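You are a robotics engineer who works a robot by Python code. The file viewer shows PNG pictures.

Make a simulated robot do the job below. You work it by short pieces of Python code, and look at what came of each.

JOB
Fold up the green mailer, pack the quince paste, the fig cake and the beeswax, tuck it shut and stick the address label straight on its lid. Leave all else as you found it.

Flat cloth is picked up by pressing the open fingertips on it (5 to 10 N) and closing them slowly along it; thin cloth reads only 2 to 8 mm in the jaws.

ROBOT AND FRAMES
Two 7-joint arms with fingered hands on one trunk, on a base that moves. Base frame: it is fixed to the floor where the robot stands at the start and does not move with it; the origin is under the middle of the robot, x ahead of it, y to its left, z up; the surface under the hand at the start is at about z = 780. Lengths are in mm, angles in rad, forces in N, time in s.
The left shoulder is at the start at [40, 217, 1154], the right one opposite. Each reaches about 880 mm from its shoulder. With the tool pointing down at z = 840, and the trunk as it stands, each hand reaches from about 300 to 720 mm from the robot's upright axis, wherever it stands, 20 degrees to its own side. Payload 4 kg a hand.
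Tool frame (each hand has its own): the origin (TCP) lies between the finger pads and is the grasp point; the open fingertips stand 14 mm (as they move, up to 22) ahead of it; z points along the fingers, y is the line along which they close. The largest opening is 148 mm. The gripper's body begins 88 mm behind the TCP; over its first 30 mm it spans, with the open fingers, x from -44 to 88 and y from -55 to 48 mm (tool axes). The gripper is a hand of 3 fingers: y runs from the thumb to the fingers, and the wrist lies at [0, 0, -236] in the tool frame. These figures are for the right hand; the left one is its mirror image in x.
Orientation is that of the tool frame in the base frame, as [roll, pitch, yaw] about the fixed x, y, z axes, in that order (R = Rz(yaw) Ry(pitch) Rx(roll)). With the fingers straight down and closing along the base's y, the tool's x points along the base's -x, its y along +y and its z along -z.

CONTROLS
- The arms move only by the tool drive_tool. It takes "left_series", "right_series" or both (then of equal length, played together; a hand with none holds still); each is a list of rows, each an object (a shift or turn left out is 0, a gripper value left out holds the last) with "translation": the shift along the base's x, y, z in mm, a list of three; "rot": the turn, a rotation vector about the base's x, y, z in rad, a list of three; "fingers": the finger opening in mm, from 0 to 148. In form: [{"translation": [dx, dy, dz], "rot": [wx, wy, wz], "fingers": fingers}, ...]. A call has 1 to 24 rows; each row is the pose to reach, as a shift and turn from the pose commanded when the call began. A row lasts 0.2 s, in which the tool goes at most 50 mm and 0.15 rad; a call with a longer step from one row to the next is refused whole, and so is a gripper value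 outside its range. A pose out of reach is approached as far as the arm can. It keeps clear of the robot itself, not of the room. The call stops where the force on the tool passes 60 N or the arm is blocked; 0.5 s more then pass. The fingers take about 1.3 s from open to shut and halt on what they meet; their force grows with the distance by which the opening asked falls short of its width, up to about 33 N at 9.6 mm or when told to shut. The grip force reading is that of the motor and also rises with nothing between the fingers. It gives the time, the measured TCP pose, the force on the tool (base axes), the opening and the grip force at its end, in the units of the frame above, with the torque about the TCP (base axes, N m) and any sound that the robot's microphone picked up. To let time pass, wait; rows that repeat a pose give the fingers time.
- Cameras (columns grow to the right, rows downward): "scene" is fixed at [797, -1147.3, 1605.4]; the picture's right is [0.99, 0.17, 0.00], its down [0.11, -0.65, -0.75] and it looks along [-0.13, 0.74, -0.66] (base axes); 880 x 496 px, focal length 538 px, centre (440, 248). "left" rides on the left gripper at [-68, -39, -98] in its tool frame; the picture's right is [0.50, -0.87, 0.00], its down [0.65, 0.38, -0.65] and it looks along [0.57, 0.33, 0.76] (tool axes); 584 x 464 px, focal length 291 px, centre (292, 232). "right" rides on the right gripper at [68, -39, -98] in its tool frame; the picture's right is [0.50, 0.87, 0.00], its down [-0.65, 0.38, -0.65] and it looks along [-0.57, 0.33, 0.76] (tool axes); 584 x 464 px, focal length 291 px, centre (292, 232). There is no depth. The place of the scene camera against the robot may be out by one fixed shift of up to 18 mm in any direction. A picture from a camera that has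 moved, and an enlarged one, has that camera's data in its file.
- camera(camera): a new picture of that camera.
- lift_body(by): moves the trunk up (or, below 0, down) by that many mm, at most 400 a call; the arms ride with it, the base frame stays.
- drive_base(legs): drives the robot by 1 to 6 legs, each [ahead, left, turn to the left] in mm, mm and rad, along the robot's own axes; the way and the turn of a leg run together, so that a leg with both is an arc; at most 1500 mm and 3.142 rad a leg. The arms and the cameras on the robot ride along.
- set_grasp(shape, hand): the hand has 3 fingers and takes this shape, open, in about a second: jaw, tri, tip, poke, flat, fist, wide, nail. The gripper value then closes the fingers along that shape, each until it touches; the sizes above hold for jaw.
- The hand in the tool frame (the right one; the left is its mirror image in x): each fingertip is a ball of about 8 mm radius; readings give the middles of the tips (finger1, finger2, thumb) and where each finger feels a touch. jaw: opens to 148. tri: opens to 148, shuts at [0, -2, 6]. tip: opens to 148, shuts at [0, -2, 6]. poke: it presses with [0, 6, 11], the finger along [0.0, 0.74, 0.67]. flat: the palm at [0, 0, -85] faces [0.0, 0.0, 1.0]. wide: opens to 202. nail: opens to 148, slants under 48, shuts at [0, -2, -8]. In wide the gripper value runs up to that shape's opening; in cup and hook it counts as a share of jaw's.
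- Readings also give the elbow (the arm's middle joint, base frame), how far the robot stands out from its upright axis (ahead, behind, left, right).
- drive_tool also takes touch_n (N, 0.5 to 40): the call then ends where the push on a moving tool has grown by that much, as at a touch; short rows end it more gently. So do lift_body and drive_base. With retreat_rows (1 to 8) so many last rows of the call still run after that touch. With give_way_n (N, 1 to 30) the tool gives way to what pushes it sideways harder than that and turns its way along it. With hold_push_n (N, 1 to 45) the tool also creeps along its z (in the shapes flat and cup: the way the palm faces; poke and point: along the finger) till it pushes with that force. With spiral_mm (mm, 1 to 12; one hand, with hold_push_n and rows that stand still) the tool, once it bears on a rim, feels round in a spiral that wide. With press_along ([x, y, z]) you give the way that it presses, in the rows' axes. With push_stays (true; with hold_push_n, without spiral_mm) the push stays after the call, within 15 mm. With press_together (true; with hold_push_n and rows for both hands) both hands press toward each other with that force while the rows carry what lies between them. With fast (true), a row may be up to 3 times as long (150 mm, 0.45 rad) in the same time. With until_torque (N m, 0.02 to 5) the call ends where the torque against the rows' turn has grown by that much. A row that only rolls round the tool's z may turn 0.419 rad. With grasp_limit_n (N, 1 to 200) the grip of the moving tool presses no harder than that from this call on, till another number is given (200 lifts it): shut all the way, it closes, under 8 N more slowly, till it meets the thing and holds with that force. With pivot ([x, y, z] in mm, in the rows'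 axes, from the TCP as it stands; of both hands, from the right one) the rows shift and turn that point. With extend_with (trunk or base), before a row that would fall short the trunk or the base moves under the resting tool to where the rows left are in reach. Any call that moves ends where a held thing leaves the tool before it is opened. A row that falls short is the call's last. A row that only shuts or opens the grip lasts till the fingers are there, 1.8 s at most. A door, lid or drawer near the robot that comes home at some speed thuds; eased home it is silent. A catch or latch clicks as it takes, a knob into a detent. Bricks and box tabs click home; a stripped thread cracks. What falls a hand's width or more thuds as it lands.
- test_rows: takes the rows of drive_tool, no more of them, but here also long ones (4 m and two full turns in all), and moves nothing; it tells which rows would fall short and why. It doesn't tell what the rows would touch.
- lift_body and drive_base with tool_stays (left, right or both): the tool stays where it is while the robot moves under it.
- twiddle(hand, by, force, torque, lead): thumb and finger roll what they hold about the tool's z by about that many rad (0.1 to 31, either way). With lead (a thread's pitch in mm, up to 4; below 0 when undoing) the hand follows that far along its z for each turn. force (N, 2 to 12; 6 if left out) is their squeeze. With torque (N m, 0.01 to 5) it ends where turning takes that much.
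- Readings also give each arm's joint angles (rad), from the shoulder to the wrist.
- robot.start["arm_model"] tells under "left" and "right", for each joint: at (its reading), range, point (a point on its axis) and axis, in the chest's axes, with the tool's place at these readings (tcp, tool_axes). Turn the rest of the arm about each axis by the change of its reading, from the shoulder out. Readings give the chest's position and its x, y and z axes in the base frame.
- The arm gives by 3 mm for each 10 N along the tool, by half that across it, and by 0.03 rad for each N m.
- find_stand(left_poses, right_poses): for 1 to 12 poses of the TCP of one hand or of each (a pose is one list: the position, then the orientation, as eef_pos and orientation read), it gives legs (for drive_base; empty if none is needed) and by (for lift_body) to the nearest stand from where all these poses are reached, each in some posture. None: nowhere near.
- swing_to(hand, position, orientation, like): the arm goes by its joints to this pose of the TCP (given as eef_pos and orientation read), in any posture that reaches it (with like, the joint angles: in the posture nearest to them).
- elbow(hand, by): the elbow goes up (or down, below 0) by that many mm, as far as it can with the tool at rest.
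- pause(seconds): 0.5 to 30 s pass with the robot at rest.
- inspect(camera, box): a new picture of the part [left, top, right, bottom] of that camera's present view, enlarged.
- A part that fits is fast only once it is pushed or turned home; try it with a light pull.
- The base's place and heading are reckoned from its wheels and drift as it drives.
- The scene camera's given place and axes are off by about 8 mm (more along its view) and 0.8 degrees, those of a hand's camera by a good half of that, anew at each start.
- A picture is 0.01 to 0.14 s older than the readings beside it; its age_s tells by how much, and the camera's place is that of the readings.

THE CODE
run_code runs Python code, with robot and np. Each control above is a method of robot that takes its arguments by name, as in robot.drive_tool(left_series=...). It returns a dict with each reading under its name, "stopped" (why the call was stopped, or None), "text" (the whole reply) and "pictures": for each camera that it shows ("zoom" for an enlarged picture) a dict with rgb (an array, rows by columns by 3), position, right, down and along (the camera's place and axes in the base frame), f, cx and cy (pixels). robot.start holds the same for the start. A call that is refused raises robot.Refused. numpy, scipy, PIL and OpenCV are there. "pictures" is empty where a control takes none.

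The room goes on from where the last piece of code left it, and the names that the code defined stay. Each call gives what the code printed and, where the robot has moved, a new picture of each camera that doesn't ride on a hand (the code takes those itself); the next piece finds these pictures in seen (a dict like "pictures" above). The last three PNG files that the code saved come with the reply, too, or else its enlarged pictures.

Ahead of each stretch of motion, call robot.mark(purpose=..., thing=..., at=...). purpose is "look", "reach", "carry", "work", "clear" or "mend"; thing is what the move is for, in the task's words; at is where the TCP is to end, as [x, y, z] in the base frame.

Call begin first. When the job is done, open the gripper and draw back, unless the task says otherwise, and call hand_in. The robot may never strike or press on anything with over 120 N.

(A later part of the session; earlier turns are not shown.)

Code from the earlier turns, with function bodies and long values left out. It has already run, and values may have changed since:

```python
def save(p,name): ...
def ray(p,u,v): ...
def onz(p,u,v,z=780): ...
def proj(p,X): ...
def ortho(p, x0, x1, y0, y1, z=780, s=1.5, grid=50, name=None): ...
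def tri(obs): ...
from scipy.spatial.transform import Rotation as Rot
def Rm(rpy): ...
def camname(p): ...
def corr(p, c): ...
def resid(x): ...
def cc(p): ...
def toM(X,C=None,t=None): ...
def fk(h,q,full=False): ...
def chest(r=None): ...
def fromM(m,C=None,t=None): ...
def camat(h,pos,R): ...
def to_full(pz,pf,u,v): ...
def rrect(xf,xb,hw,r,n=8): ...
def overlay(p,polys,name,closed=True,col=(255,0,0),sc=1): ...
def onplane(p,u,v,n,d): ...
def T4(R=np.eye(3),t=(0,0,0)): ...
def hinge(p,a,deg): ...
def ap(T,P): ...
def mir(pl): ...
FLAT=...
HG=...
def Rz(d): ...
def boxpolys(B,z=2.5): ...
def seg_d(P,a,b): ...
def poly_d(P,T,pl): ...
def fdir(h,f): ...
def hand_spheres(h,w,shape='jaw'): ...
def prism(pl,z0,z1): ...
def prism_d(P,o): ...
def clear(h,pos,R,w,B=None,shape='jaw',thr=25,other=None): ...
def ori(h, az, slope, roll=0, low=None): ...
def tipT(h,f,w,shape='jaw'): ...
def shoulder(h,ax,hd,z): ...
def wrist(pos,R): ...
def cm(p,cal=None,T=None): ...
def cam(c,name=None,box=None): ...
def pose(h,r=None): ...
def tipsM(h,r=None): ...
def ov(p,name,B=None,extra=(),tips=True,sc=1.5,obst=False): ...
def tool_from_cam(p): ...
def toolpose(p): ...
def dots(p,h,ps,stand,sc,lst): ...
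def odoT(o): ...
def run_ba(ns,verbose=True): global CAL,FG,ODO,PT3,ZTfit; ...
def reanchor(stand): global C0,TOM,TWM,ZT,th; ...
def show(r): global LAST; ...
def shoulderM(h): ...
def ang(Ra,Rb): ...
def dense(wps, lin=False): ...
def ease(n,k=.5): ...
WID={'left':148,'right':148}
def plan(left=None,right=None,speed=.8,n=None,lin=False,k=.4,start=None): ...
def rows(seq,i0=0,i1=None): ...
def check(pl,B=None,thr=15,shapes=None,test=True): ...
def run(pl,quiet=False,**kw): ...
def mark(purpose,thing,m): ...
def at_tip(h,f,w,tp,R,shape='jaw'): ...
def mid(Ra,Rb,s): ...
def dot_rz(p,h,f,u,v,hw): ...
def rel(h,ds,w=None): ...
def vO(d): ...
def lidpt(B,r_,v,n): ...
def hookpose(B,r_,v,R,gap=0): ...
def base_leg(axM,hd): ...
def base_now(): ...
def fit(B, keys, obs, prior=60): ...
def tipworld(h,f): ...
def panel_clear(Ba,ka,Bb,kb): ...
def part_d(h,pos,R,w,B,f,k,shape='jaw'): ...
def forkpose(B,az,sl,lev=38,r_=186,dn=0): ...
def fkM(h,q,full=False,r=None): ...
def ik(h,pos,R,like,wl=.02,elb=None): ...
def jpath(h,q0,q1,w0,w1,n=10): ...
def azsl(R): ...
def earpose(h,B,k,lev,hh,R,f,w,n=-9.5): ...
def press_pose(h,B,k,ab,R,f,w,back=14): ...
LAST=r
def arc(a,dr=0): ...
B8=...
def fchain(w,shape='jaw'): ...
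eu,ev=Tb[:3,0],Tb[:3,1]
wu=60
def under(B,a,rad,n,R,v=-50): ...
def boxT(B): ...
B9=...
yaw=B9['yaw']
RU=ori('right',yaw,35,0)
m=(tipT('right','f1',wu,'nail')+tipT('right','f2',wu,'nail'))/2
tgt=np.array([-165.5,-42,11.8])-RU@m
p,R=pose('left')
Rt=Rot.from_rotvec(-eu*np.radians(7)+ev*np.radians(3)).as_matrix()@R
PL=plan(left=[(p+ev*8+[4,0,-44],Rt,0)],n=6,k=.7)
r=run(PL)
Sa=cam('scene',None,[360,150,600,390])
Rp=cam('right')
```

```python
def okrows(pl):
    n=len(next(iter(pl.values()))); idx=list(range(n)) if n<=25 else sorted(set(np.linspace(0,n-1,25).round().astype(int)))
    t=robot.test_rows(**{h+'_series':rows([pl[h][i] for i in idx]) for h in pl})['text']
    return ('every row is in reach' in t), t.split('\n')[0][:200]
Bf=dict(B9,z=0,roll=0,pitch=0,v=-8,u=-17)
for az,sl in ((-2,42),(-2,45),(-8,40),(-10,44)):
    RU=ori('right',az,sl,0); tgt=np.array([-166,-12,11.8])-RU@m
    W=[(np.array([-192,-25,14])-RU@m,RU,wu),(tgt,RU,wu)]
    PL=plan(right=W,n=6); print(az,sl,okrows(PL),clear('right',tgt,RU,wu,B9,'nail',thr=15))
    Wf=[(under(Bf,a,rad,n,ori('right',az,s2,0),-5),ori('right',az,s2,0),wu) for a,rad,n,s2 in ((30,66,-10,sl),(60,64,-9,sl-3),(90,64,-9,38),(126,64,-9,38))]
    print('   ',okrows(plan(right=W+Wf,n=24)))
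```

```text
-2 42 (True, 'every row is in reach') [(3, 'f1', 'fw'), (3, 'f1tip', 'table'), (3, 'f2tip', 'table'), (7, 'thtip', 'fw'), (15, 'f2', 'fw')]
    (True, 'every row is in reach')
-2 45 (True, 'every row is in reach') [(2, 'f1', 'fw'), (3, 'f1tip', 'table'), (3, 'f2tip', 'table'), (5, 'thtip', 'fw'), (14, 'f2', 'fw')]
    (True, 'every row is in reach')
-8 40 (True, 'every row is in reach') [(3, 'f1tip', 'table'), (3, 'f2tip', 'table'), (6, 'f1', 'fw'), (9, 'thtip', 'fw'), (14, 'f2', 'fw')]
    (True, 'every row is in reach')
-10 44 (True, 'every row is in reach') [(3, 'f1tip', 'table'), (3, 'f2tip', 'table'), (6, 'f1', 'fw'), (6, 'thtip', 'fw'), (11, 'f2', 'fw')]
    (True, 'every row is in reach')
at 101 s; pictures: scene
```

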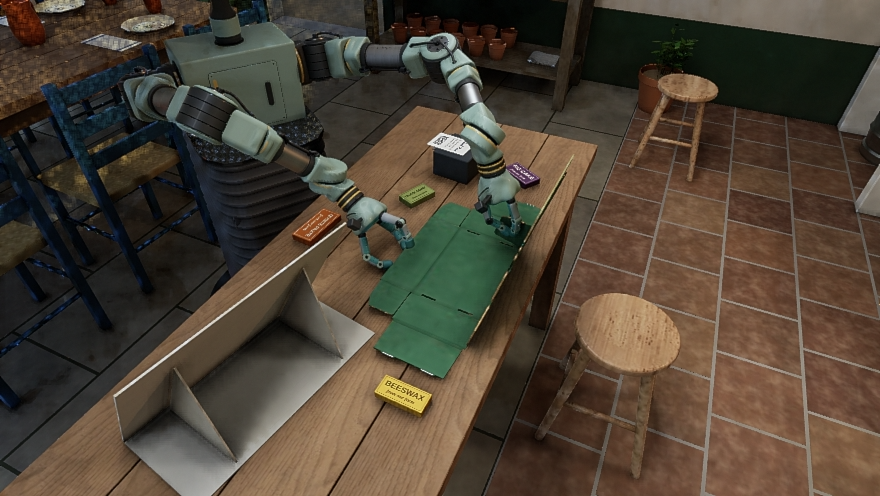

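```python
RU=ori('right',-4,41,0); tgt=np.array([-165,-12,11.8])-RU@m
p,R=pose('left')
Rt=Rot.from_rotvec(eu*np.radians(7)-ev*np.radians(3)).as_matrix()@R; pup=p-ev*8+[-4,0,45]
PL=plan(left=[(pup,Rt,0),(pup+[0,0,1],Rt,0)],right=[(np.array([-192,-30,14])-RU@m,RU,wu)],n=6,k=.6)
ok=okrows(PL); print(ok)
mark('mend','the front wall of the green mailer',tgt)
if ok[0]:
    r=run(PL,True)
    PL=plan(right=[(tgt,RU,wu)],n=4,k=.6); ok=okrows(PL); print(ok)
    if ok[0]: r=run(PL); print(tipsM('right'))
Sa=cam('scene',None,[360,150,600,390]); ov(Sa,'za.png',B9); Rp=cam('right'); ov(Rp,'r.png',B9,sc=2)
```

```text
(True, 'every row is in reach')
(True, 'every row is in reach')
t 103.6 stopped: None
  left [ 27.7  98.9 104.9] F [-0.6  0.5 -0.8] w 1.4 g 19.6 q [1.94, 0.56, -2.21, 1.12, -1.93, 1.42, -1.98] elb [-248.  292.  378.]
  right [-151.1  -13.    25.3] F [-0.2  0.   0.3] w 60.1 g 0.1 q [1.81, -0.18, -2.2, 1.5, -2.61, 0.88, 1.56] elb [-498. -159.  338.]
   ['left_touch: [-, [4.4, 4.2, 4.4], -]', "right joints allow a turn about the tool's z of: [2.094, -5.061]"]
{'f1': array([-166.8,  -45.3,   10.1]), 'f2': array([-162.5,   21. ,   11.5]), 'th': array([-127.2,  -15.1,   55.1])}
at 104 s; pictures: scene, za.png, r.png
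```

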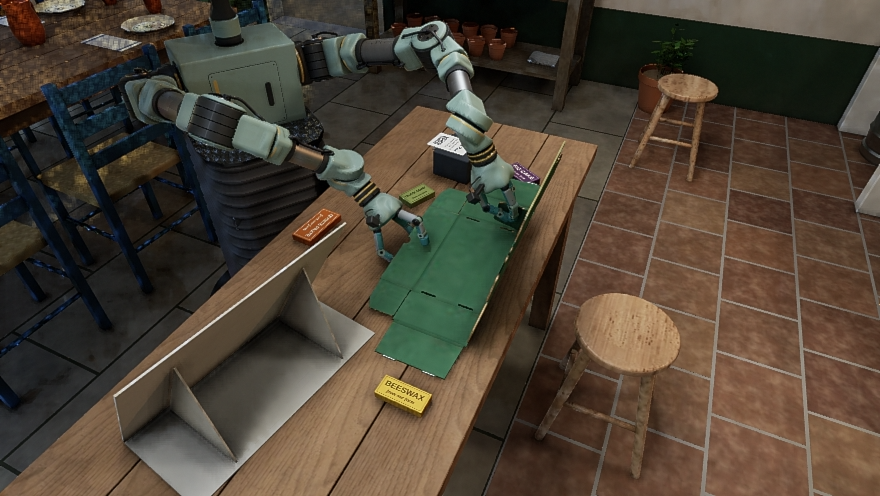

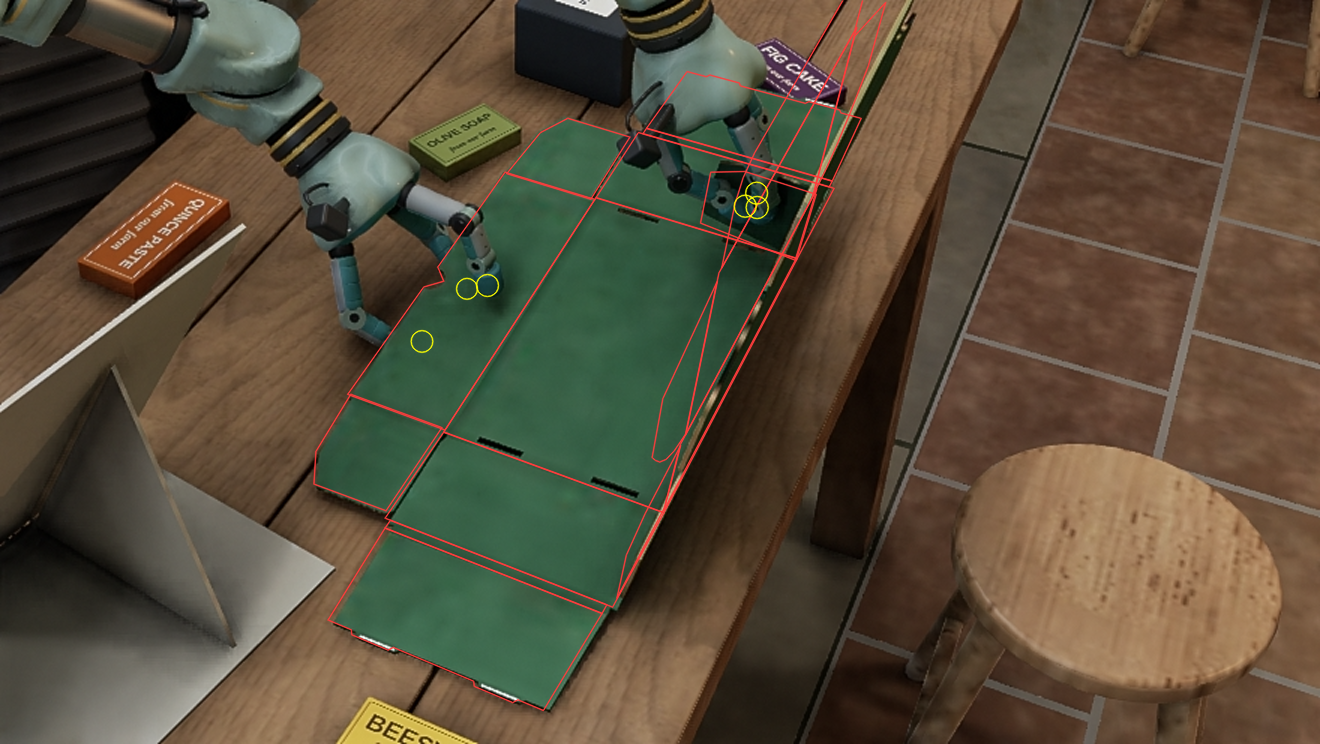

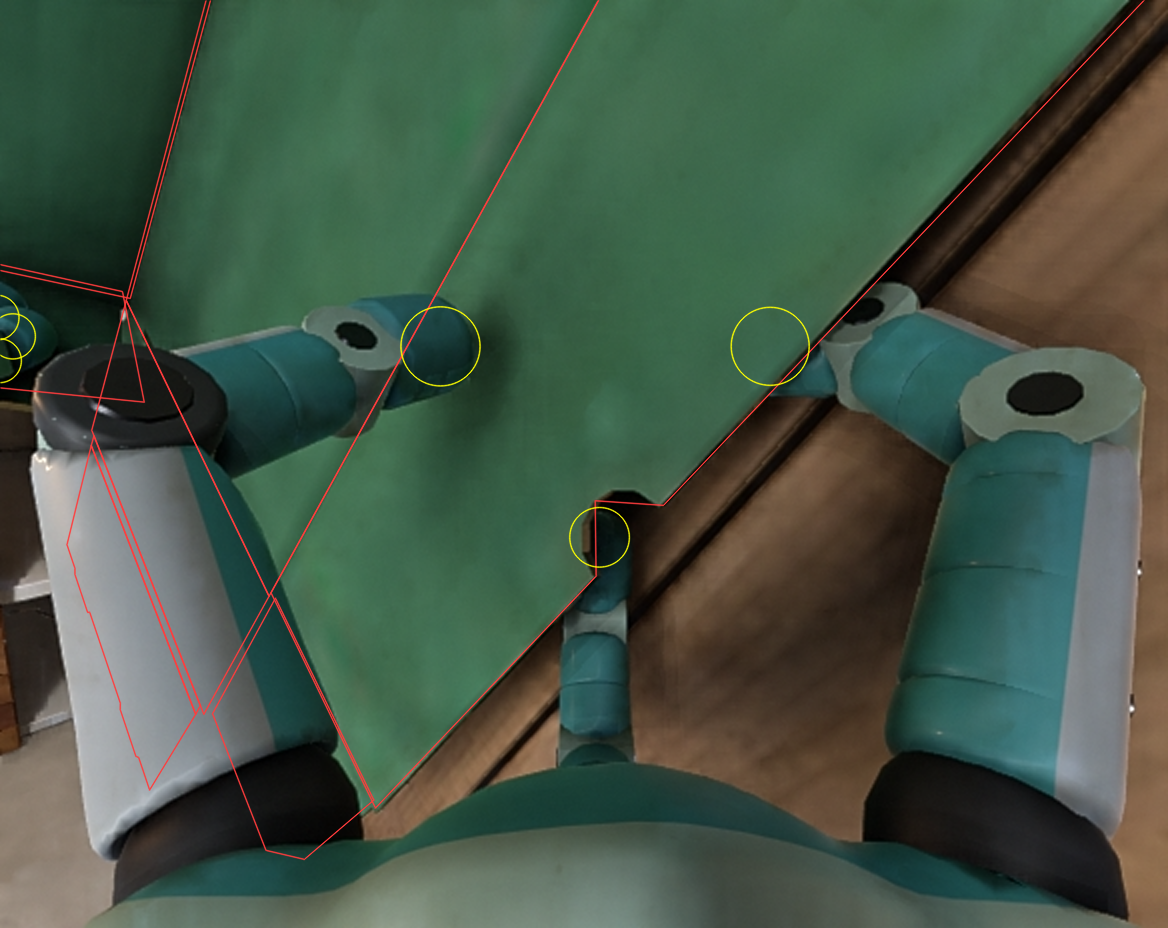

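```python
pe=ap(np.linalg.inv(boxT(dict(B8,eBL=88))['eBL']),[60.5,109.5,44.5]); print(pe)
Bt=dict(B9,roll=0,pitch=5.7,z=8.2,u=-17,v=-7,bw=88,eBL=90)
X=ap(boxT(Bt)['eBL'],pe); p,R=pose('left'); c=np.mean(list(tipsM('left').values()),0); print(X,c)
Rt=Rot.from_rotvec(-eu*np.radians(7)-ev*np.radians(2)).as_matrix()@R
pdn=X-Rt@(R.T@(c-p))
PL=plan(left=[(pdn,Rt,0)],n=7,k=.7); print(okrows(PL))
mark('work','the green mailer',pdn)
r=run(PL)
Sa=cam('scene',None,[360,150,600,390]); ov(Sa,'za.png',Bt); Rp=cam('right'); ov(Rp,'r.png',Bt,sc=2)
```

```text
[118.8 167.   -0.7]
[ 28.3 114.7  44.2] [ 31.  101.7 101.4]
(True, 'every row is in reach')
t 105.5 stopped: None
  left [ 23.9 112.   49.3] F [-2.   0.1  4. ] w 1.4 g 19.4 q [1.85, 0.69, -2.16, 1.28, -2.0, 1.23, -1.77] elb [-240.  337.  342.]
  right [-151.5  -13.2   25.5] F [-0.7  0.1 -0.4] w 60.1 g 0.0 q [1.8, -0.18, -2.2, 1.5, -2.61, 0.88, 1.56] elb [-498. -159.  338.]
   ['left_touch: [-, [4.3, 4.5, 3.7], -]', 'right_touch: [-, [-49.1, 19.2, -20.9], -]', "left joints allow a turn about the tool's z of: [1.222, -5.236]"]
at 105 s; pictures: scene, za.png, r.png
```

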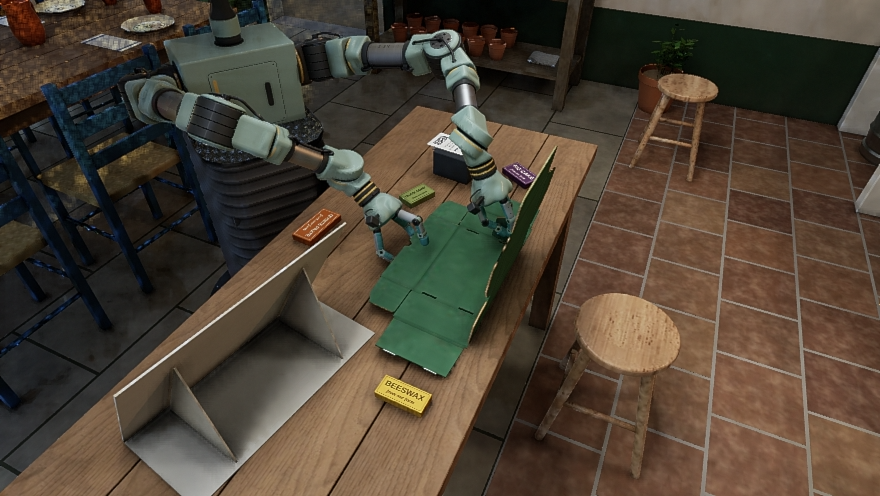

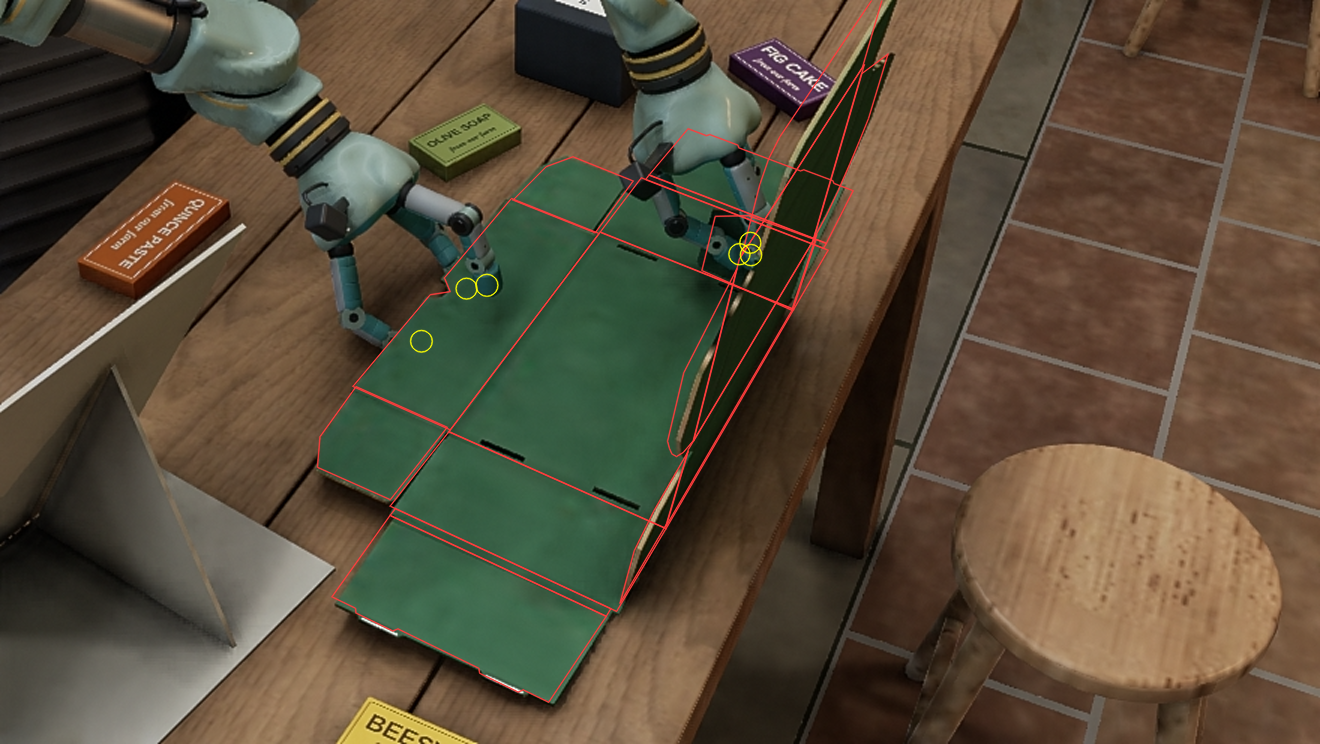

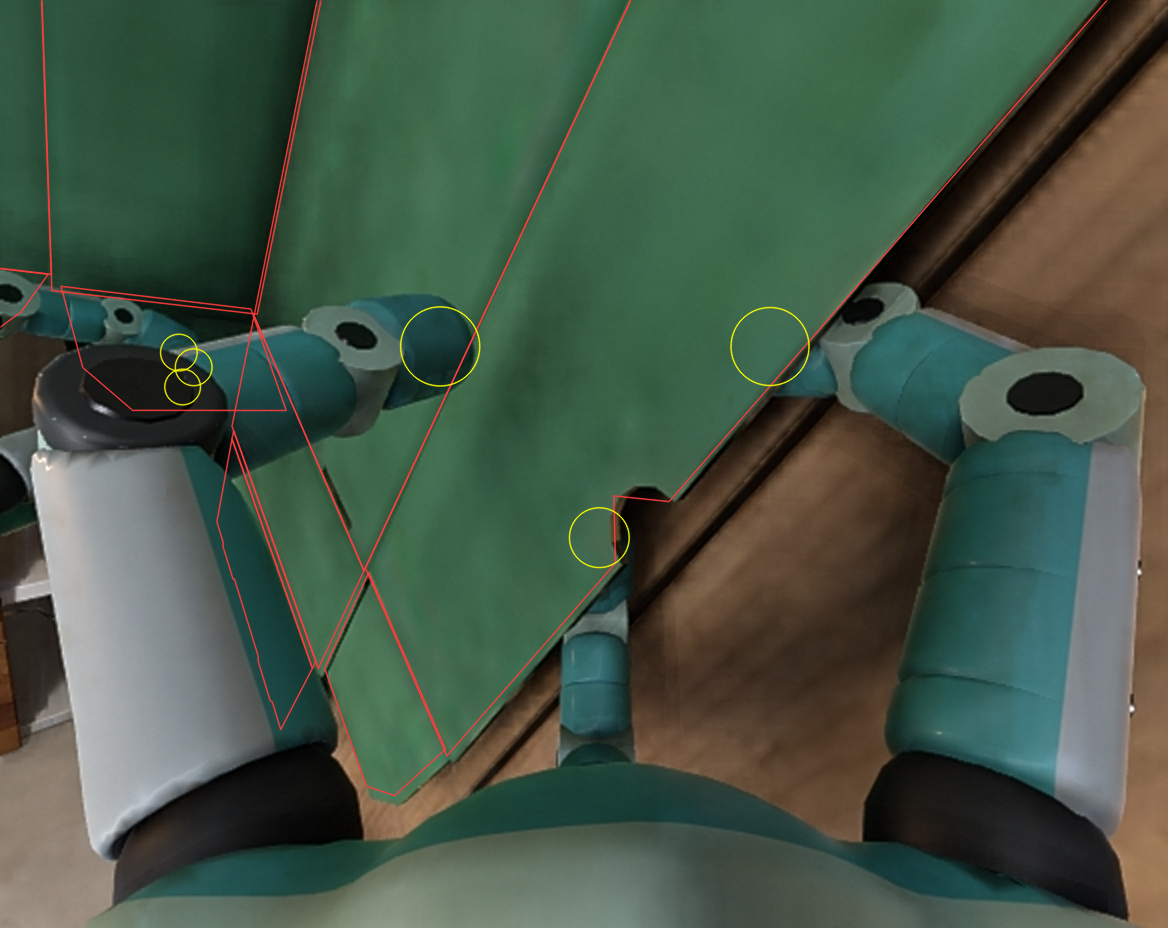

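```python
import inspect as _i, time
names=['cam','ov','cm','onz','proj','tri','fit','boxT','boxpolys','pose','tipsM','shoulderM','wrist','ori','tipT','at_tip','fchain','clear','part_d','panel_clear','mid','plan','check','okrows','run','rel','show','mark','base_leg','base_now','fkM','ik','jpath','earpose','press_pose','forkpose','lidpt','under','dot_rz','run_ba']
print(Bt); print(Bf); print(WID)
print(FLAT); print(HG)
p=cam('scene','s.png',[360,150,600,390])
```

```text
cam (c, name=None, box=None)
ov (p, name, B=None, extra=(), tips=True, sc=1.5, obst=False)
cm (p, cal=None, T=None)
onz (p, u, v, z=780)
proj (p, X)
tri (obs)
fit (B, keys, obs, prior=60)
boxT (B)
boxpolys (B, z=2.5)
pose (h, r=None)
tipsM (h, r=None)
shoulderM (h)
wrist (pos, R)
ori (h, az, slope, roll=0, low=None)
tipT (h, f, w, shape='jaw')
at_tip (h, f, w, tp, R, shape='jaw')
fchain (w, shape='jaw')
clear (h, pos, R, w, B=None, shape='jaw', thr=25, other=None)
part_d (h, pos, R, w, B, f, k, shape='jaw')
panel_clear (Ba, ka, Bb, kb)
mid (Ra, Rb, s)
check (pl, B=None, thr=15, shapes=None, test=True)
okrows (pl)
run (pl, quiet=False, **kw)
rel (h, ds, w=None)
show (r)
mark (purpose, thing, m)
base_leg (axM, hd)
base_now ()
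fkM (h, q, full=False, r=None)
ik (h, pos, R, like, wl=0.02, elb=None)
jpath (h, q0, q1, w0, w1, n=10)
earpose (h, B, k, lev, hh, R, f, w, n=-9.5)
press_pose (h, B, k, ab, R, f, w, back=14)
forkpose (B, az, sl, lev=38, r_=186, dn=0)
lidpt (B, r_, v, n)
under (B, a, rad, n, R, v=-50)
dot_rz (p, h, f, u, v, hw)
run_ba (ns, verbose=True)
{'u': -17, 'v': -7, 'yaw': -1.979424962762021, 'fw': 0.0, 'bw': 88, 'eFL': 0.0, 'eFR': 0.0, 'eBL': 90, 'eBR': 0.0, 'sL': 0.0, 'pL': 0.0, 'iL': 0.0, 'sR': 2.549294594670996, 'pR': 0.0, 'iR': 0.0, 'lid': 1.5847917626211505, 'wL': -2, 'wR': -0.44557092639941304, 'tuck': 0.0, 'z': 8.2, 'roll': 0, 'pitch': 5.7}
{'u': -17, 'v': -8, 'yaw': -1.979424962762021, 'fw': 0.0, 'bw': 81.74027578682383, 'eFL': 0.0, 'eFR': 0.0, 'eBL': 92, 'eBR': 0.0, 'sL': 0.0, 'pL': 0.0, 'iL': 0.0, 'sR': 2.549294594670996, 'pR': 0.0, 'iR': 0.0, 'lid': 1.5847917626211505, 'wL': -2, 'wR': -0.44557092639941304, 'tuck': 0.0, 'z': 0, 'roll': 0, 'pitch': 0}
{'left': 0.0, 'right': 60.0}
{'base': [(-82, -124), (82, -124), (82, 124), (-82, 124)], 'fw': [(-82, -122), (-160, -122), (-160, -11), (-149, 0), (-160, 11), (-160, 122), (-82, 122)], 'bw': [(82, -122), (161, -122), (161, 122), (82, 122)], 'eBL': [(85, 121), (86, 197), (141.5, 198), (154.5, 174), (158, 121)], 'eBR': [(85, -121), (86, -197), (141.5, -198), (154.5, -174), (158, -121)], 'eFL': [(-85, 121), (-86, 197), (-141.5, 198), (-154.5, 174), (-158, 121)], 'eFR': [(-85, -121), (-86, -197), (-141.5, -198), (-154.5, -174), (-158, -121)], 'sL': [(-82, 124), (82, 124), (82, 204.5), (-82, 204.5)], 'pL': [(-78, 204.5), (78, 204.5), (78, 211.5), (-78, 211.5)], 'iL': [(-78, 211.5), (78, 211.5), (75, 288), (58, 288), (56, 291), (30, 291), (28, 288), (-28, 288), (-30, 291), (-56, 291), (-58, 288), (-75, 288)], 'lid': [(161, -114), (317.5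, -114), (317.5, 114), (161, 114)], 'wL': [(162, 114), (171, 135), (183, 151), (199, 165), (214, 175), (229, 184), (286, 184), (310, 114)], 'wR': [(162, -114), (171, -135), (183, -151), (199, -165), (214, -175), (229, -184), (286, -184), (310, -114)], 'tuck': [(317.5, -110), (370, -110), (384, -104), (390, -90), (390, 90), (384, 104), (370, 110), (317.5, 110)], 'sR': [(-82, -124), (82, -124), (82, -204.5), (-82, -204.5)], 'pR': [(-78, -204.5), (78, -204.5), (78, -211.5), (-78, -211.5)], 'iR': [(-78, -211.5), (78, -211.5), (75, -288), (58, -288), (56, -291), (30, -291), (28, -288), (-28, -288), (-30, -291), (-56, -291), (-58, -288), (-75, -288)]}
{'fw': ('base', (-82, 0, 1.5), (0, 1, 0)), 'bw': ('base', (82, 0, 1.5), (0, -1, 0)), 'eFL': ('fw', (0, 121, 1.5), (1, 0, 0)), 'eFR': ('fw', (0, -121, 1.5), (-1, 0, 0)), 'eBL': ('bw', (0, 121, 1.5), (1, 0, 0)), 'eBR': ('bw', (0, -121, 1.5), (-1, 0, 0)), 'sL': ('base', (0, 124, 1.5), (1, 0, 0)), 'pL': ('sL', (0, 204.5, 1.5), (1, 0, 0)), 'iL': ('pL', (0, 211.5, 1.5), (1, 0, 0)), 'sR': ('base', (0, -124, 1.5), (-1, 0, 0)), 'pR': ('sR', (0, -204.5, 1.5), (-1, 0, 0)), 'iR': ('pR', (0, -211.5, 1.5), (-1, 0, 0)), 'lid': ('bw', (161, 0, 1.5), (0, -1, 0)), 'wL': ('lid', (0, 114, 1.5), (1, 0, 0)), 'wR': ('lid', (0, -114, 1.5), (-1, 0, 0)), 'tuck': ('lid', (317.5, 0, 1.5), (0, -1, 0))}
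at 105 s; pictures: s.png
```

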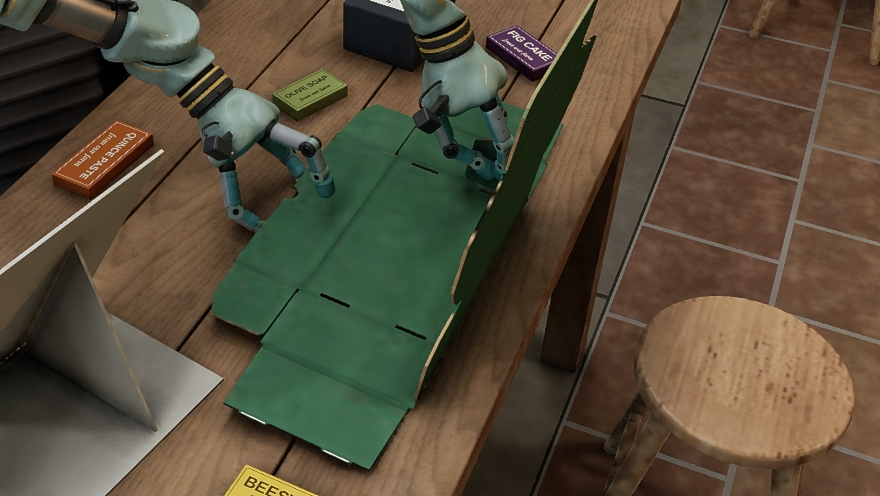

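```python
np.set_printoptions(precision=1,suppress=True)
show(LAST)
pL,RL=pose('left'); print(tipsM('left'))
for az,sl in ((-60,62),(-45,62),(-70,58),(-30,65)):
  for hu,hv in ((5,20),(15,20),(25,20),(10,40)):
    RLH=ori('left',az,sl,0,'f2')
    tp=ap(boxT(Bf)['base'],[hu,hv,2.7+9])
    ph=at_tip('left','f2',0,tp,RLH)
    o=[]
    for a,rad,n,s in ((90,64,-9,38),(126,64,-9,38)):
        R=ori('right',-4,s,0); pr=under(Bf,a,rad,n,R,v=-5)
        o.append([c for c in clear('left',ph,RLH,0,dict(Bf,fw=a),'jaw',30,('right',pr,R,60,'nail')) if c[2]!='base'][:3])
    print(az,sl,hu,hv,round(np.linalg.norm(wrist(ph,RLH)-shoulderM('left'))),o)
```

```text
t 105.5 stopped: None
  left [ 23.9 112.   49.3] F [-2.   0.1  4. ] w 1.4 g 19.4 q [1.85, 0.69, -2.16, 1.28, -2.0, 1.23, -1.77] elb [-240.  337.  342.]
  right [-151.5  -13.2   25.5] F [-0.7  0.1 -0.4] w 60.1 g 0.0 q [1.8, -0.18, -2.2, 1.5, -2.61, 0.88, 1.56] elb [-498. -159.  338.]
   ['left_touch: [-, [4.3, 4.5, 3.7], -]', 'right_touch: [-, [-49.1, 19.2, -20.9], -]', "left joints allow a turn about the tool's z of: [1.222, -5.236]"]
{'f1': array([ 32.2, 109.2,  46.8]), 'f2': array([ 26.6, 124. ,  45.9]), 'th': array([ 23. , 110. ,  43.9])}
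-60 62 5 20 578 [[(3, 'f2tip', 'table'), (8, 'f1tip', 'table'), (8, 'thtip', 'table')], [(-5, 'f2', 'fw'), (3, 'f2tip', 'table'), (4, 'th', 'fw')]]
-60 62 15 20 587 [[(3, 'f2tip', 'table'), (8, 'f1tip', 'table'), (8, 'thtip', 'table')], [(2, 'th', 'other'), (3, 'f2tip', 'table'), (4, 'f2', 'fw')]]
-60 62 25 20 597 [[(3, 'f2tip', 'table'), (8, 'f1tip', 'table'), (8, 'thtip', 'table')], [(3, 'f2tip', 'table'), (3, 'th', 'other'), (7, 'palm', 'other')]]
-60 62 10 40 576 [[(3, 'f2tip', 'table'), (8, 'f1tip', 'table'), (8, 'thtip', 'table')], [(0, 'f2', 'fw'), (3, 'f2tip', 'table'), (5, 'th', 'fw')]]
-45 62 5 20 564 [[(3, 'f2tip', 'table'), (3, 'palm', 'other'), (8, 'f1tip', 'table')], [(-12, 'f2', 'fw'), (-3, 'th', 'other'), (0, 'palm', 'other')]]
-45 62 15 20 574 [[(3, 'f2tip', 'table'), (8, 'f1tip', 'table'), (8, 'thtip', 'table')], [(-8, 'f2', 'fw'), (-6, 'th', 'other'), (-3, 'palm', 'other')]]
-45 62 25 20 583 [[(3, 'f2tip', 'table'), (8, 'f1tip', 'table'), (8, 'thtip', 'table')], [(-5, 'th', 'other'), (-4, 'palm', 'other'), (2, 'f2', 'fw')]]
-45 62 10 40 562 [[(3, 'f2tip', 'table'), (8, 'f1tip', 'table'), (8, 'thtip', 'table')], [(-11, 'f2', 'fw'), (3, 'f2tip', 'table'), (8, 'f1tip', 'table')]]
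-70 58 5 20 582 [[(3, 'f2tip', 'table'), (9, 'f1tip', 'table'), (9, 'thtip', 'table')], [(-3, 'th', 'fw'), (2, 'f2', 'fw'), (3, 'f2tip', 'table')]]
-70 58 15 20 591 [[(3, 'f2tip', 'table'), (9, 'f1tip', 'table'), (9, 'thtip', 'table')], [(3, 'f2tip', 'table'), (6, 'th', 'fw'), (9, 'f1tip', 'table')]]
-70 58 25 20 601 [[(3, 'f2tip', 'table'), (9, 'f1tip', 'table'), (9, 'thtip', 'table')], [(3, 'f2tip', 'table'), (9, 'f1tip', 'table'), (9, 'thtip', 'table')]]
-70 58 10 40 581 [[(3, 'f2tip', 'table'), (9, 'f1tip', 'table'), (9, 'thtip', 'table')], [(1, 'th', 'fw'), (3, 'f2tip', 'table'), (7, 'f2', 'fw')]]
-30 65 5 20 570 [[(0, 'palm', 'other'), (3, 'f2tip', 'table'), (8, 'f1tip', 'table')], [(-16, 'th', 'other'), (-14, 'palm', 'other'), (-12, 'f2', 'fw')]]
-30 65 15 20 579 [[(3, 'f2tip', 'table'), (8, 'f1tip', 'table'), (8, 'palm', 'other')], [(-18, 'palm', 'other'), (-15, 'th', 'other'), (-11, 'f2', 'fw')]]
-30 65 25 20 588 [[(3, 'f2tip', 'table'), (8, 'f1tip', 'table'), (8, 'thtip', 'table')], [(-15, 'palm', 'other'), (-6, 'th', 'other'), (-4, 'f2', 'fw')]]
-30 65 10 40 566 [[(3, 'f2tip', 'table'), (8, 'f1tip', 'table'), (8, 'thtip', 'table')], [(-11, 'f2', 'fw'), (2, 'th', 'other'), (3, 'f2tip', 'table')]]
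at 105 s; pictures: none, as the robot has not moved
```

```python
res=[]
for az in (-70,-80,-88):
 for sl in (50,56,62):
  for hu,hv in ((15,45),(22,45),(28,45),(22,30),(22,60)):
    RLH=ori('left',az,sl,0,'f2')
    tp=ap(boxT(Bf)['base'],[hu,hv,2.7+9])
    ph=at_tip('left','f2',0,tp,RLH)
    o=[]
    for a,rad,n,s in ((110,64,-9,38),(132,64,-9,38)):
        R=ori('right',-4,s,0); pr=under(Bf,a,rad,n,R,v=-10)
        o+=[c for c in clear('left',ph,RLH,0,dict(Bf,fw=a),'jaw',40,('right',pr,R,60,'nail')) if c[2] not in('base','table')]
    res.append((min(o)[0],az,sl,hu,hv,round(np.linalg.norm(wrist(ph,RLH)-shoulderM('left'))),sorted(o)[:3]))
for r_ in sorted(res,reverse=True)[:14]: print(r_)
R=ori('right',-4,38,0); pr=under(Bf,132,64,-9,R,v=-10); print(pr, clear('right',pr,R,60,dict(Bf,fw=132),'nail',25))
```

```text
(10, -70, 62, 22, 30, 604, [(10, 'th', 'fw'), (16, 'f2', 'fw'), (16, 'palm', 'eBL')])
(8, -70, 62, 22, 45, 599, [(8, 'f2', 'eBL'), (8, 'f2', 'eBL'), (10, 'th', 'fw')])
(8, -70, 56, 22, 30, 591, [(8, 'th', 'fw'), (9, 'palm', 'eBL'), (9, 'palm', 'eBL')])
(8, -80, 62, 22, 30, 619, [(8, 'th', 'fw'), (9, 'palm', 'eBL'), (9, 'palm', 'eBL')])
(6, -70, 56, 22, 45, 587, [(6, 'f2', 'eBL'), (6, 'f2', 'eBL'), (7, 'palm', 'eBL')])
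(6, -88, 62, 22, 30, 633, [(6, 'palm', 'eBL'), (6, 'palm', 'eBL'), (7, 'f2', 'eBL')])
(5, -70, 50, 22, 45, 577, [(5, 'f2', 'eBL'), (5, 'f2', 'eBL'), (6, 'palm', 'eBL')])
(5, -70, 50, 22, 30, 580, [(5, 'palm', 'eBL'), (5, 'palm', 'eBL'), (5, 'palm', 'fw')])
(3, -70, 62, 28, 45, 605, [(3, 'f2', 'eBL'), (3, 'f2', 'eBL'), (7, 'palm', 'eBL')])
(3, -70, 62, 15, 45, 593, [(3, 'th', 'fw'), (9, 'f2', 'fw'), (13, 'th', 'other')])
(2, -70, 56, 15, 45, 581, [(2, 'th', 'fw'), (6, 'f2', 'fw'), (9, 'f2', 'eFL')])
(1, -70, 56, 28, 45, 593, [(1, 'f2', 'eBL'), (1, 'f2', 'eBL'), (2, 'palm', 'eBL')])
(1, -80, 62, 15, 45, 608, [(1, 'th', 'fw'), (3, 'f2', 'eBL'), (3, 'f2', 'eBL')])
(0, -70, 50, 28, 45, 583, [(0, 'f2', 'eBL'), (0, 'f2', 'eBL'), (1, 'palm', 'eBL')])
[-52.3 -17.2  70.8] [(-1, 'f2tip', 'fw'), (1, 'f1tip', 'fw')]
at 105 s; pictures: none, as the robot has not moved
```

```python
RLH=ori('left',-68,63,0,'f2')
Bh=dict(Bt,pitch=2.5,z=3.6)
tp=ap(boxT(Bt)['base'],[22,25,2.7+9]); print(tp)
ph=at_tip('left','f2',0,tp,RLH)
pL,RL=pose('left'); print(np.degrees(ang(RL,RLH)))
w1=(pL+[0,-5,1],RL,40)
w2=(pL+[-6,-8,52],RL,40)
w3=(np.array([ph[0]-2,65,100]),mid(RL,RLH,.5),10)
w4=(ph+[0,3,40],RLH,0)
w5=(ph+[0,0,4],RLH,0)
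PL0=plan(left=[w1],n=3)
PL=plan(left=[w2,w3,w4,w5],start={'left':w1},speed=.6)
check(PL,Bt,thr=12)
for i,(p,R,w) in enumerate(PL['left']): print(i,p,round(w),[c for c in clear('left',p,R,w,Bt,'jaw',8)][:3])
```

```text
[ 6.9 17.2 17.7]
40.580283315808785
rows 11
left reach max 605 [((4, 11), ('f2tip', 'base')), ((6, 4), ('f2tip', 'eBL')), ((9, 0), ('f1tip', 'eBL')), ((9, 0), ('thtip', 'eBL')), ((9, 11), ('thtip', 'base')), ((10, 11), ('f1tip', 'base'))]
every row is in reach
0 [ 23.9 107.   50.3] 40 []
1 [ 21.4 106.4  77.9] 40 []
2 [ 18.4 104.5 100.5] 40 []
3 [ 14.9  99.6 101.2] 34 []
4 [ 10.8  89.  100.9] 25 [(6, 'f2tip', 'eBL')]
5 [  7.4  75.  100.5] 16 []
6 [ 6.6 61.  99.5] 9 []
7 [ 7.2 44.3 94.1] 6 []
8 [ 8.  28.2 84.1] 3 []
9 [ 8.5 18.  71.6] 1 []
10 [ 8.6 14.3 54.4] 0 []
11 [ 8.6 13.1 30.6] 0 [(4, 'f2tip', 'base')]
at 105 s; pictures: scene
```

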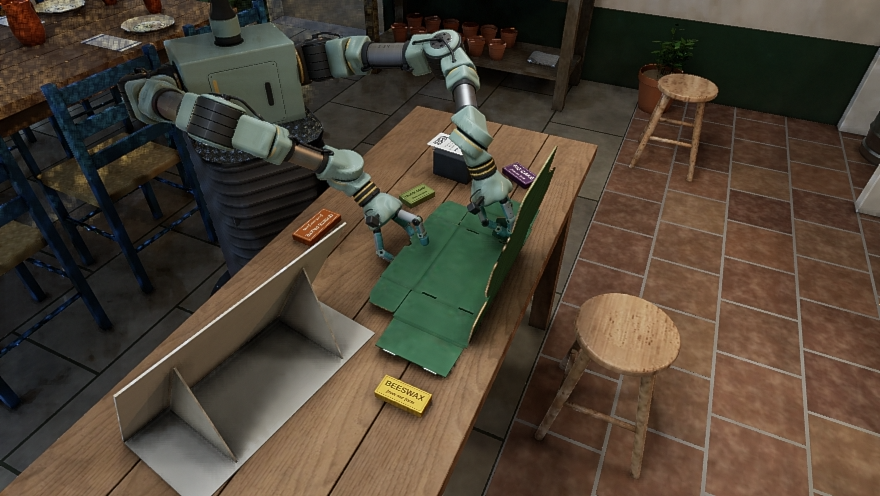

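```python
w2=(pL+[-6,-8,56],RL,40)
w3=(np.array([ph[0]-2,65,104]),mid(RL,RLH,.5),10)
w5=(ph+[0,0,6],RLH,0)
mark('clear','left back ear of the mailer',w2[0])
r=run(plan(left=[w1],n=3),grasp_limit_n=200)
PL=plan(left=[w2,w3,w4,w5],speed=.6)
ok=okrows(PL); print(ok)
if ok[0] and not r['stopped']:
    mark('reach','base of the mailer, to hold it down',w5[0])
    r=run(PL)
p=cam('scene','s.png',[360,150,600,390]); ov(p,'s.png',Bt)
```

```text
t 106.7 stopped: None
  left [ 25.3 108.5  47.8] F [ 0.  -0.8  0.4] w 39.3 g 0.1 q [1.85, 0.68, -2.16, 1.27, -2.0, 1.23, -1.77] elb [-239.  332.  342.]
  right [-151.2  -13.1   25.4] F [-0.1 -0.1  0.5] w 60.1 g 0.1 q [1.81, -0.18, -2.2, 1.5, -2.61, 0.88, 1.56] elb [-500. -160.  340.]
   ["left joints allow a turn about the tool's z of: [1.222, -5.236]"]
(True, 'every row is in reach')
t 109.4 stopped: None
  left [ 7.8 14.6 31.4] F [0.1 0.1 0.5] w 0.1 g 33.5 q [1.62, 0.65, -1.81, 0.98, -1.57, 1.13, -1.71] elb [-235.  310.  283.]
  right [-151.2  -12.7   25. ] F [-1.2 -0.1 -0.3] w 60.1 g 0.1 q [1.81, -0.18, -2.2, 1.5, -2.62, 0.88, 1.56] elb [-495. -163.  338.]
   ["left joints allow a turn about the tool's z of: [1.222, -4.712]"]
at 109 s; pictures: scene, s.png
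```

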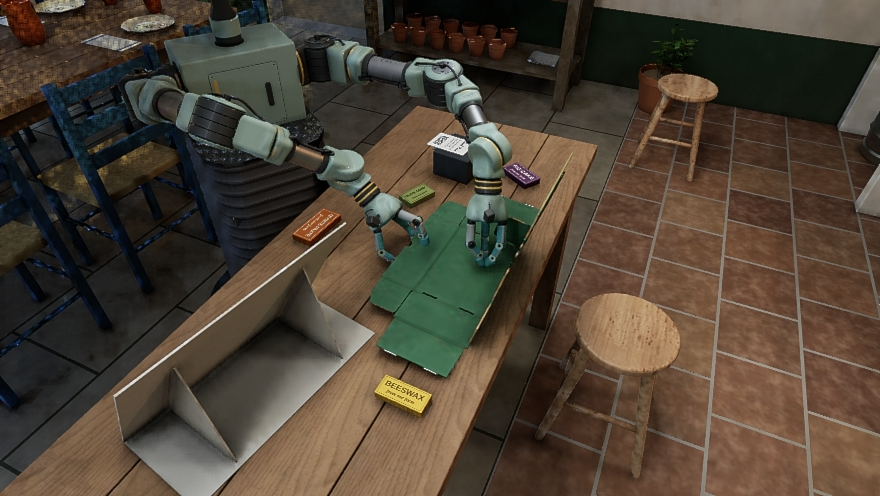

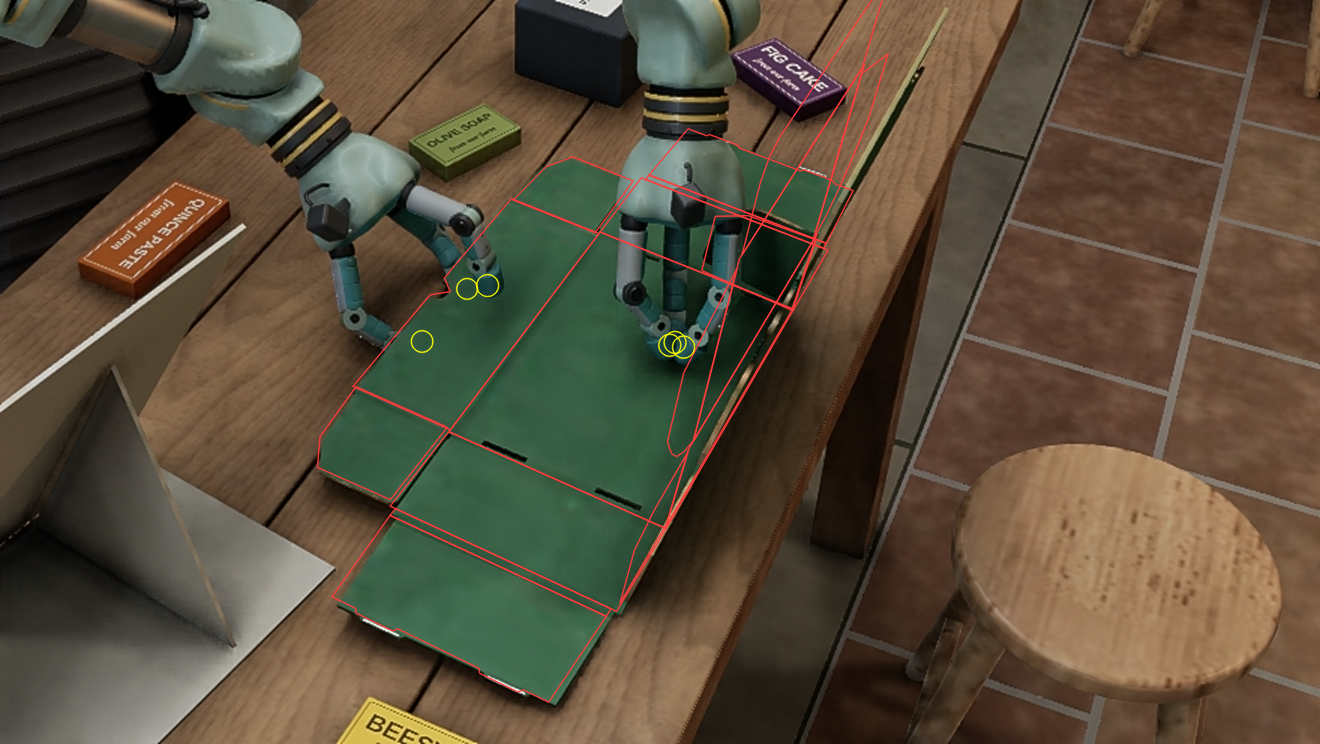

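```python
mark('work','base of the mailer, held down',pose('left')[0]+[0,0,-13])
r=robot.drive_tool(left_series=rel('left',[[0,0,-2],[0,0,-4],[0,0,-5],[0,0,-5],[0,0,-5]]),hold_push_n=22,press_along=[0,0,-1],push_stays=True); show(r)
print(tipsM('left'),tipsM('right'))
Bc=dict(Bf,fw=14,bw=82)
p=cam('scene','s.png',[360,150,600,390]); ov(p,'s.png',Bc)
p2=cam('right'); ov(p2,'r.png',Bc)
```

```text
t 111.0 stopped: None
  left [ 7.5 14.  17.4] F [-3.3  5.3 18.7] w 0.1 g 32.8 q [1.59, 0.64, -1.8, 0.96, -1.57, 1.1, -1.71] elb [-232.  308.  276.]
  right [-151.7  -12.1   25.4] F [ 0.6 -1.7 -3.7] w 60.3 g 0.2 q [1.8, -0.18, -2.21, 1.49, -2.62, 0.88, 1.56] elb [-497. -163.  338.]
   ['left_mean force: [-2.31, 4.78, 16.52]', 'left_still pressing with: 22', 'right_mean force: [0.24, -1.0, -3.85]', 'right_touch: [[34.2, 14.6, -5.1], [-36.1, 16.1, -6.3], -]', "left joints allow a turn about the tool's z of: [1.222, -4.712]"]
{'f1': array([14. , 11.2, 13.4]), 'f2': array([ 6.6, 17. , 10.3]), 'th': array([ 5.4,  7.8, 12.7])} {'f1': array([-168.4,  -44.9,   11.2]), 'f2': array([-163.9,   22.2,   10.5]), 'th': array([-127.9,  -14.1,   55.3])}
at 111 s; pictures: scene, s.png, r.png
```

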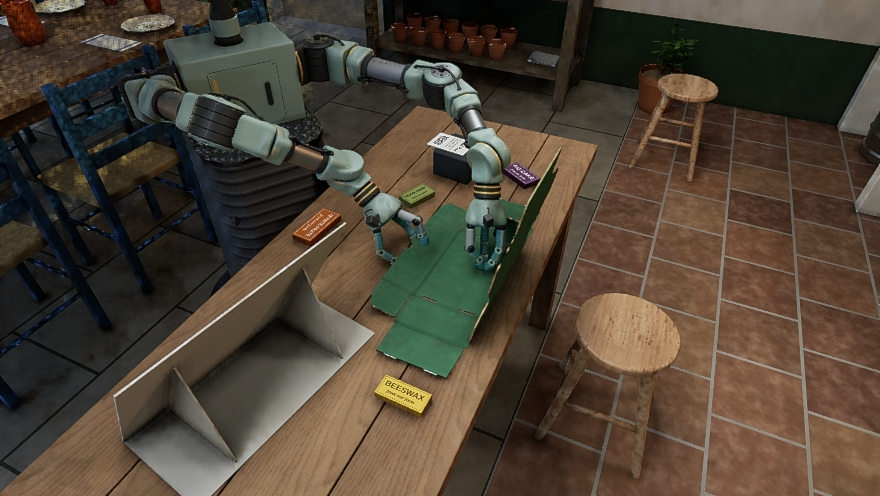

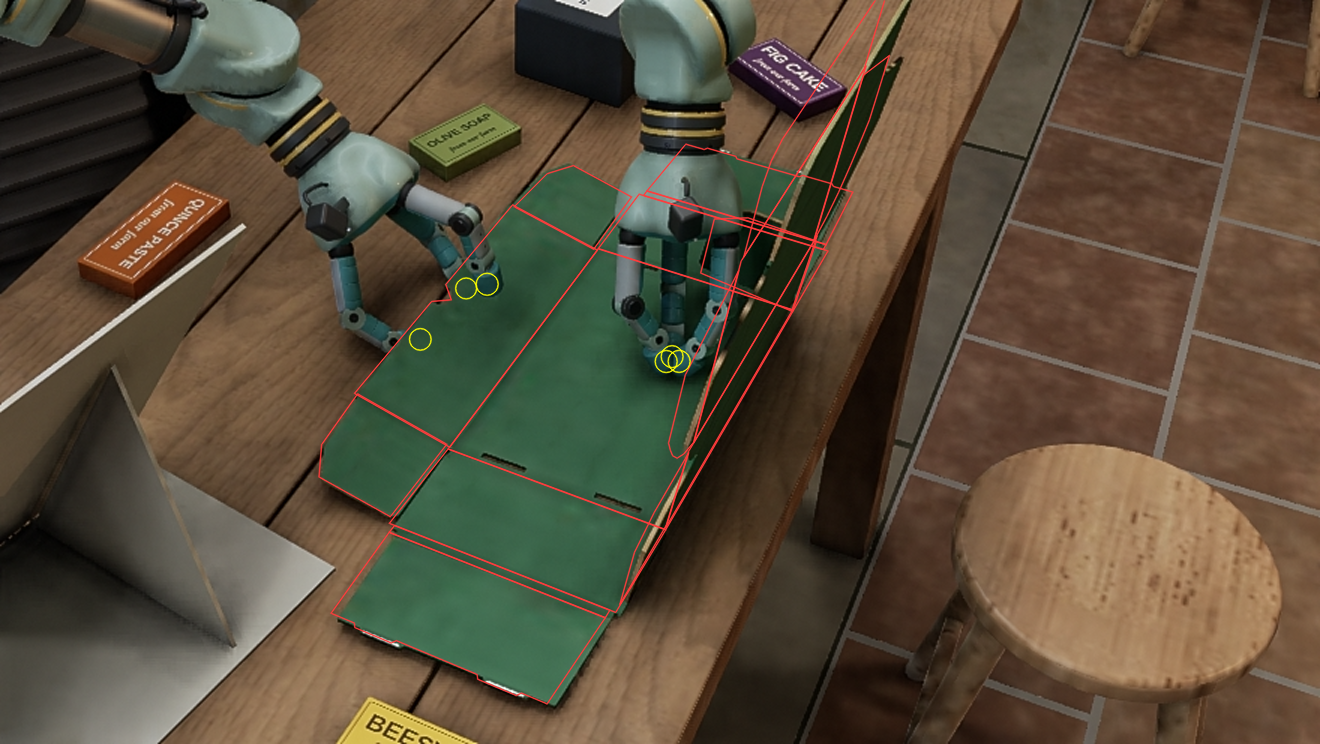

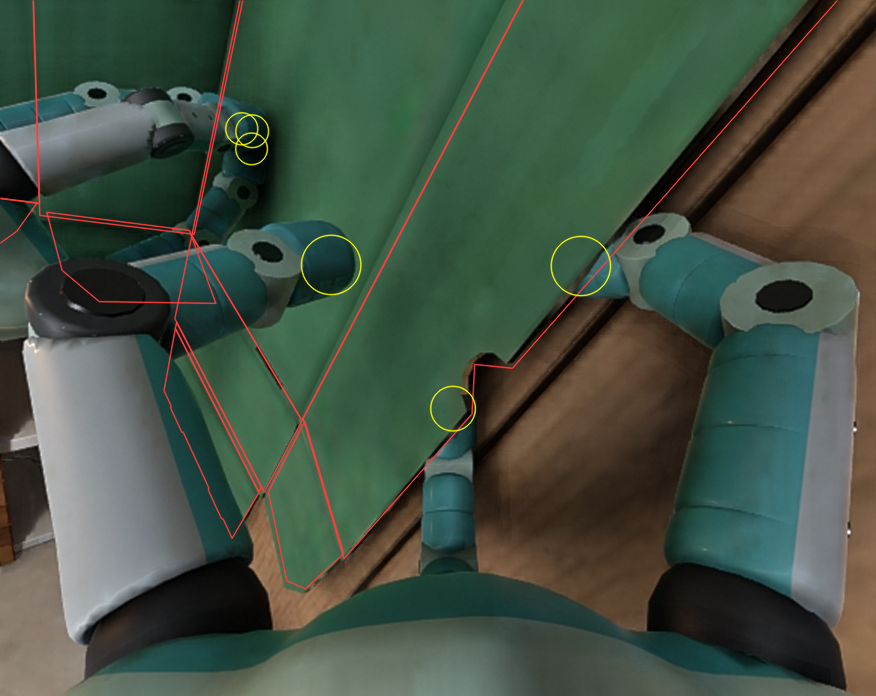

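```python
Bf['bw']=82
wp=[]
for a,rad,n,s in ((30,66,-10,41),(45,65,-9.5,39.5),(60,64,-9,38),(75,64,-9,38),(90,64,-9,38),(110,64,-9,38),(131,64,-9,38)):
    R=ori('right',-4,s,0); wp.append((under(Bf,a,rad,n,R,v=-9),R,60))
PL=plan(right=wp,n=12)
check(PL,None,thr=20)
ok=okrows(PL); print(ok)
if ok[0]:
    mark('work','front wall of the mailer',wp[-1][0])
    r=run(PL)
    print(tipsM('right'))
    Bc=dict(Bf,fw=131)
    p=cam('scene','s.png',[360,150,600,390]); ov(p,'s.png',Bc)
    p2=cam('right'); ov(p2,'r.png',Bc)
```

```text
rows 12
right reach max 604 [((2, 0), ('f1tip', 'table')), ((2, 0), ('f2tip', 'table')), ((15, 12), ('thtip', 'other')), ((20, 12), ('f2tip', 'other'))]
every row is in reach
(True, 'every row is in reach')
t 114.0 stopped: None
  left [ 9.3 13.1 17.8] F [-0.4  2.7 20.5] w 0.1 g 33.4 q [1.59, 0.64, -1.8, 0.96, -1.57, 1.1, -1.71] elb [-233.  308.  267.]
  right [-53.9 -15.6  77.1] F [-3.1  0.8  2.7] w 59.6 g 0.0 q [1.72, -0.3, -2.08, 0.96, -2.21, 0.72, 1.04] elb [-481. -121.  307.]
   ['left_still pressing with: 22', 'right_touch: [-, [-31.2, 11.8, 7.5], -]', "right joints allow a turn about the tool's z of: [2.443, -4.189]"]
{'f1': array([-68.1, -46.9,  62.1]), 'f2': array([-63.7,  17.2,  64.7]), 'th': array([-31.7, -17.6, 108.3])}
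at 114 s; pictures: scene, s.png, r.png
```

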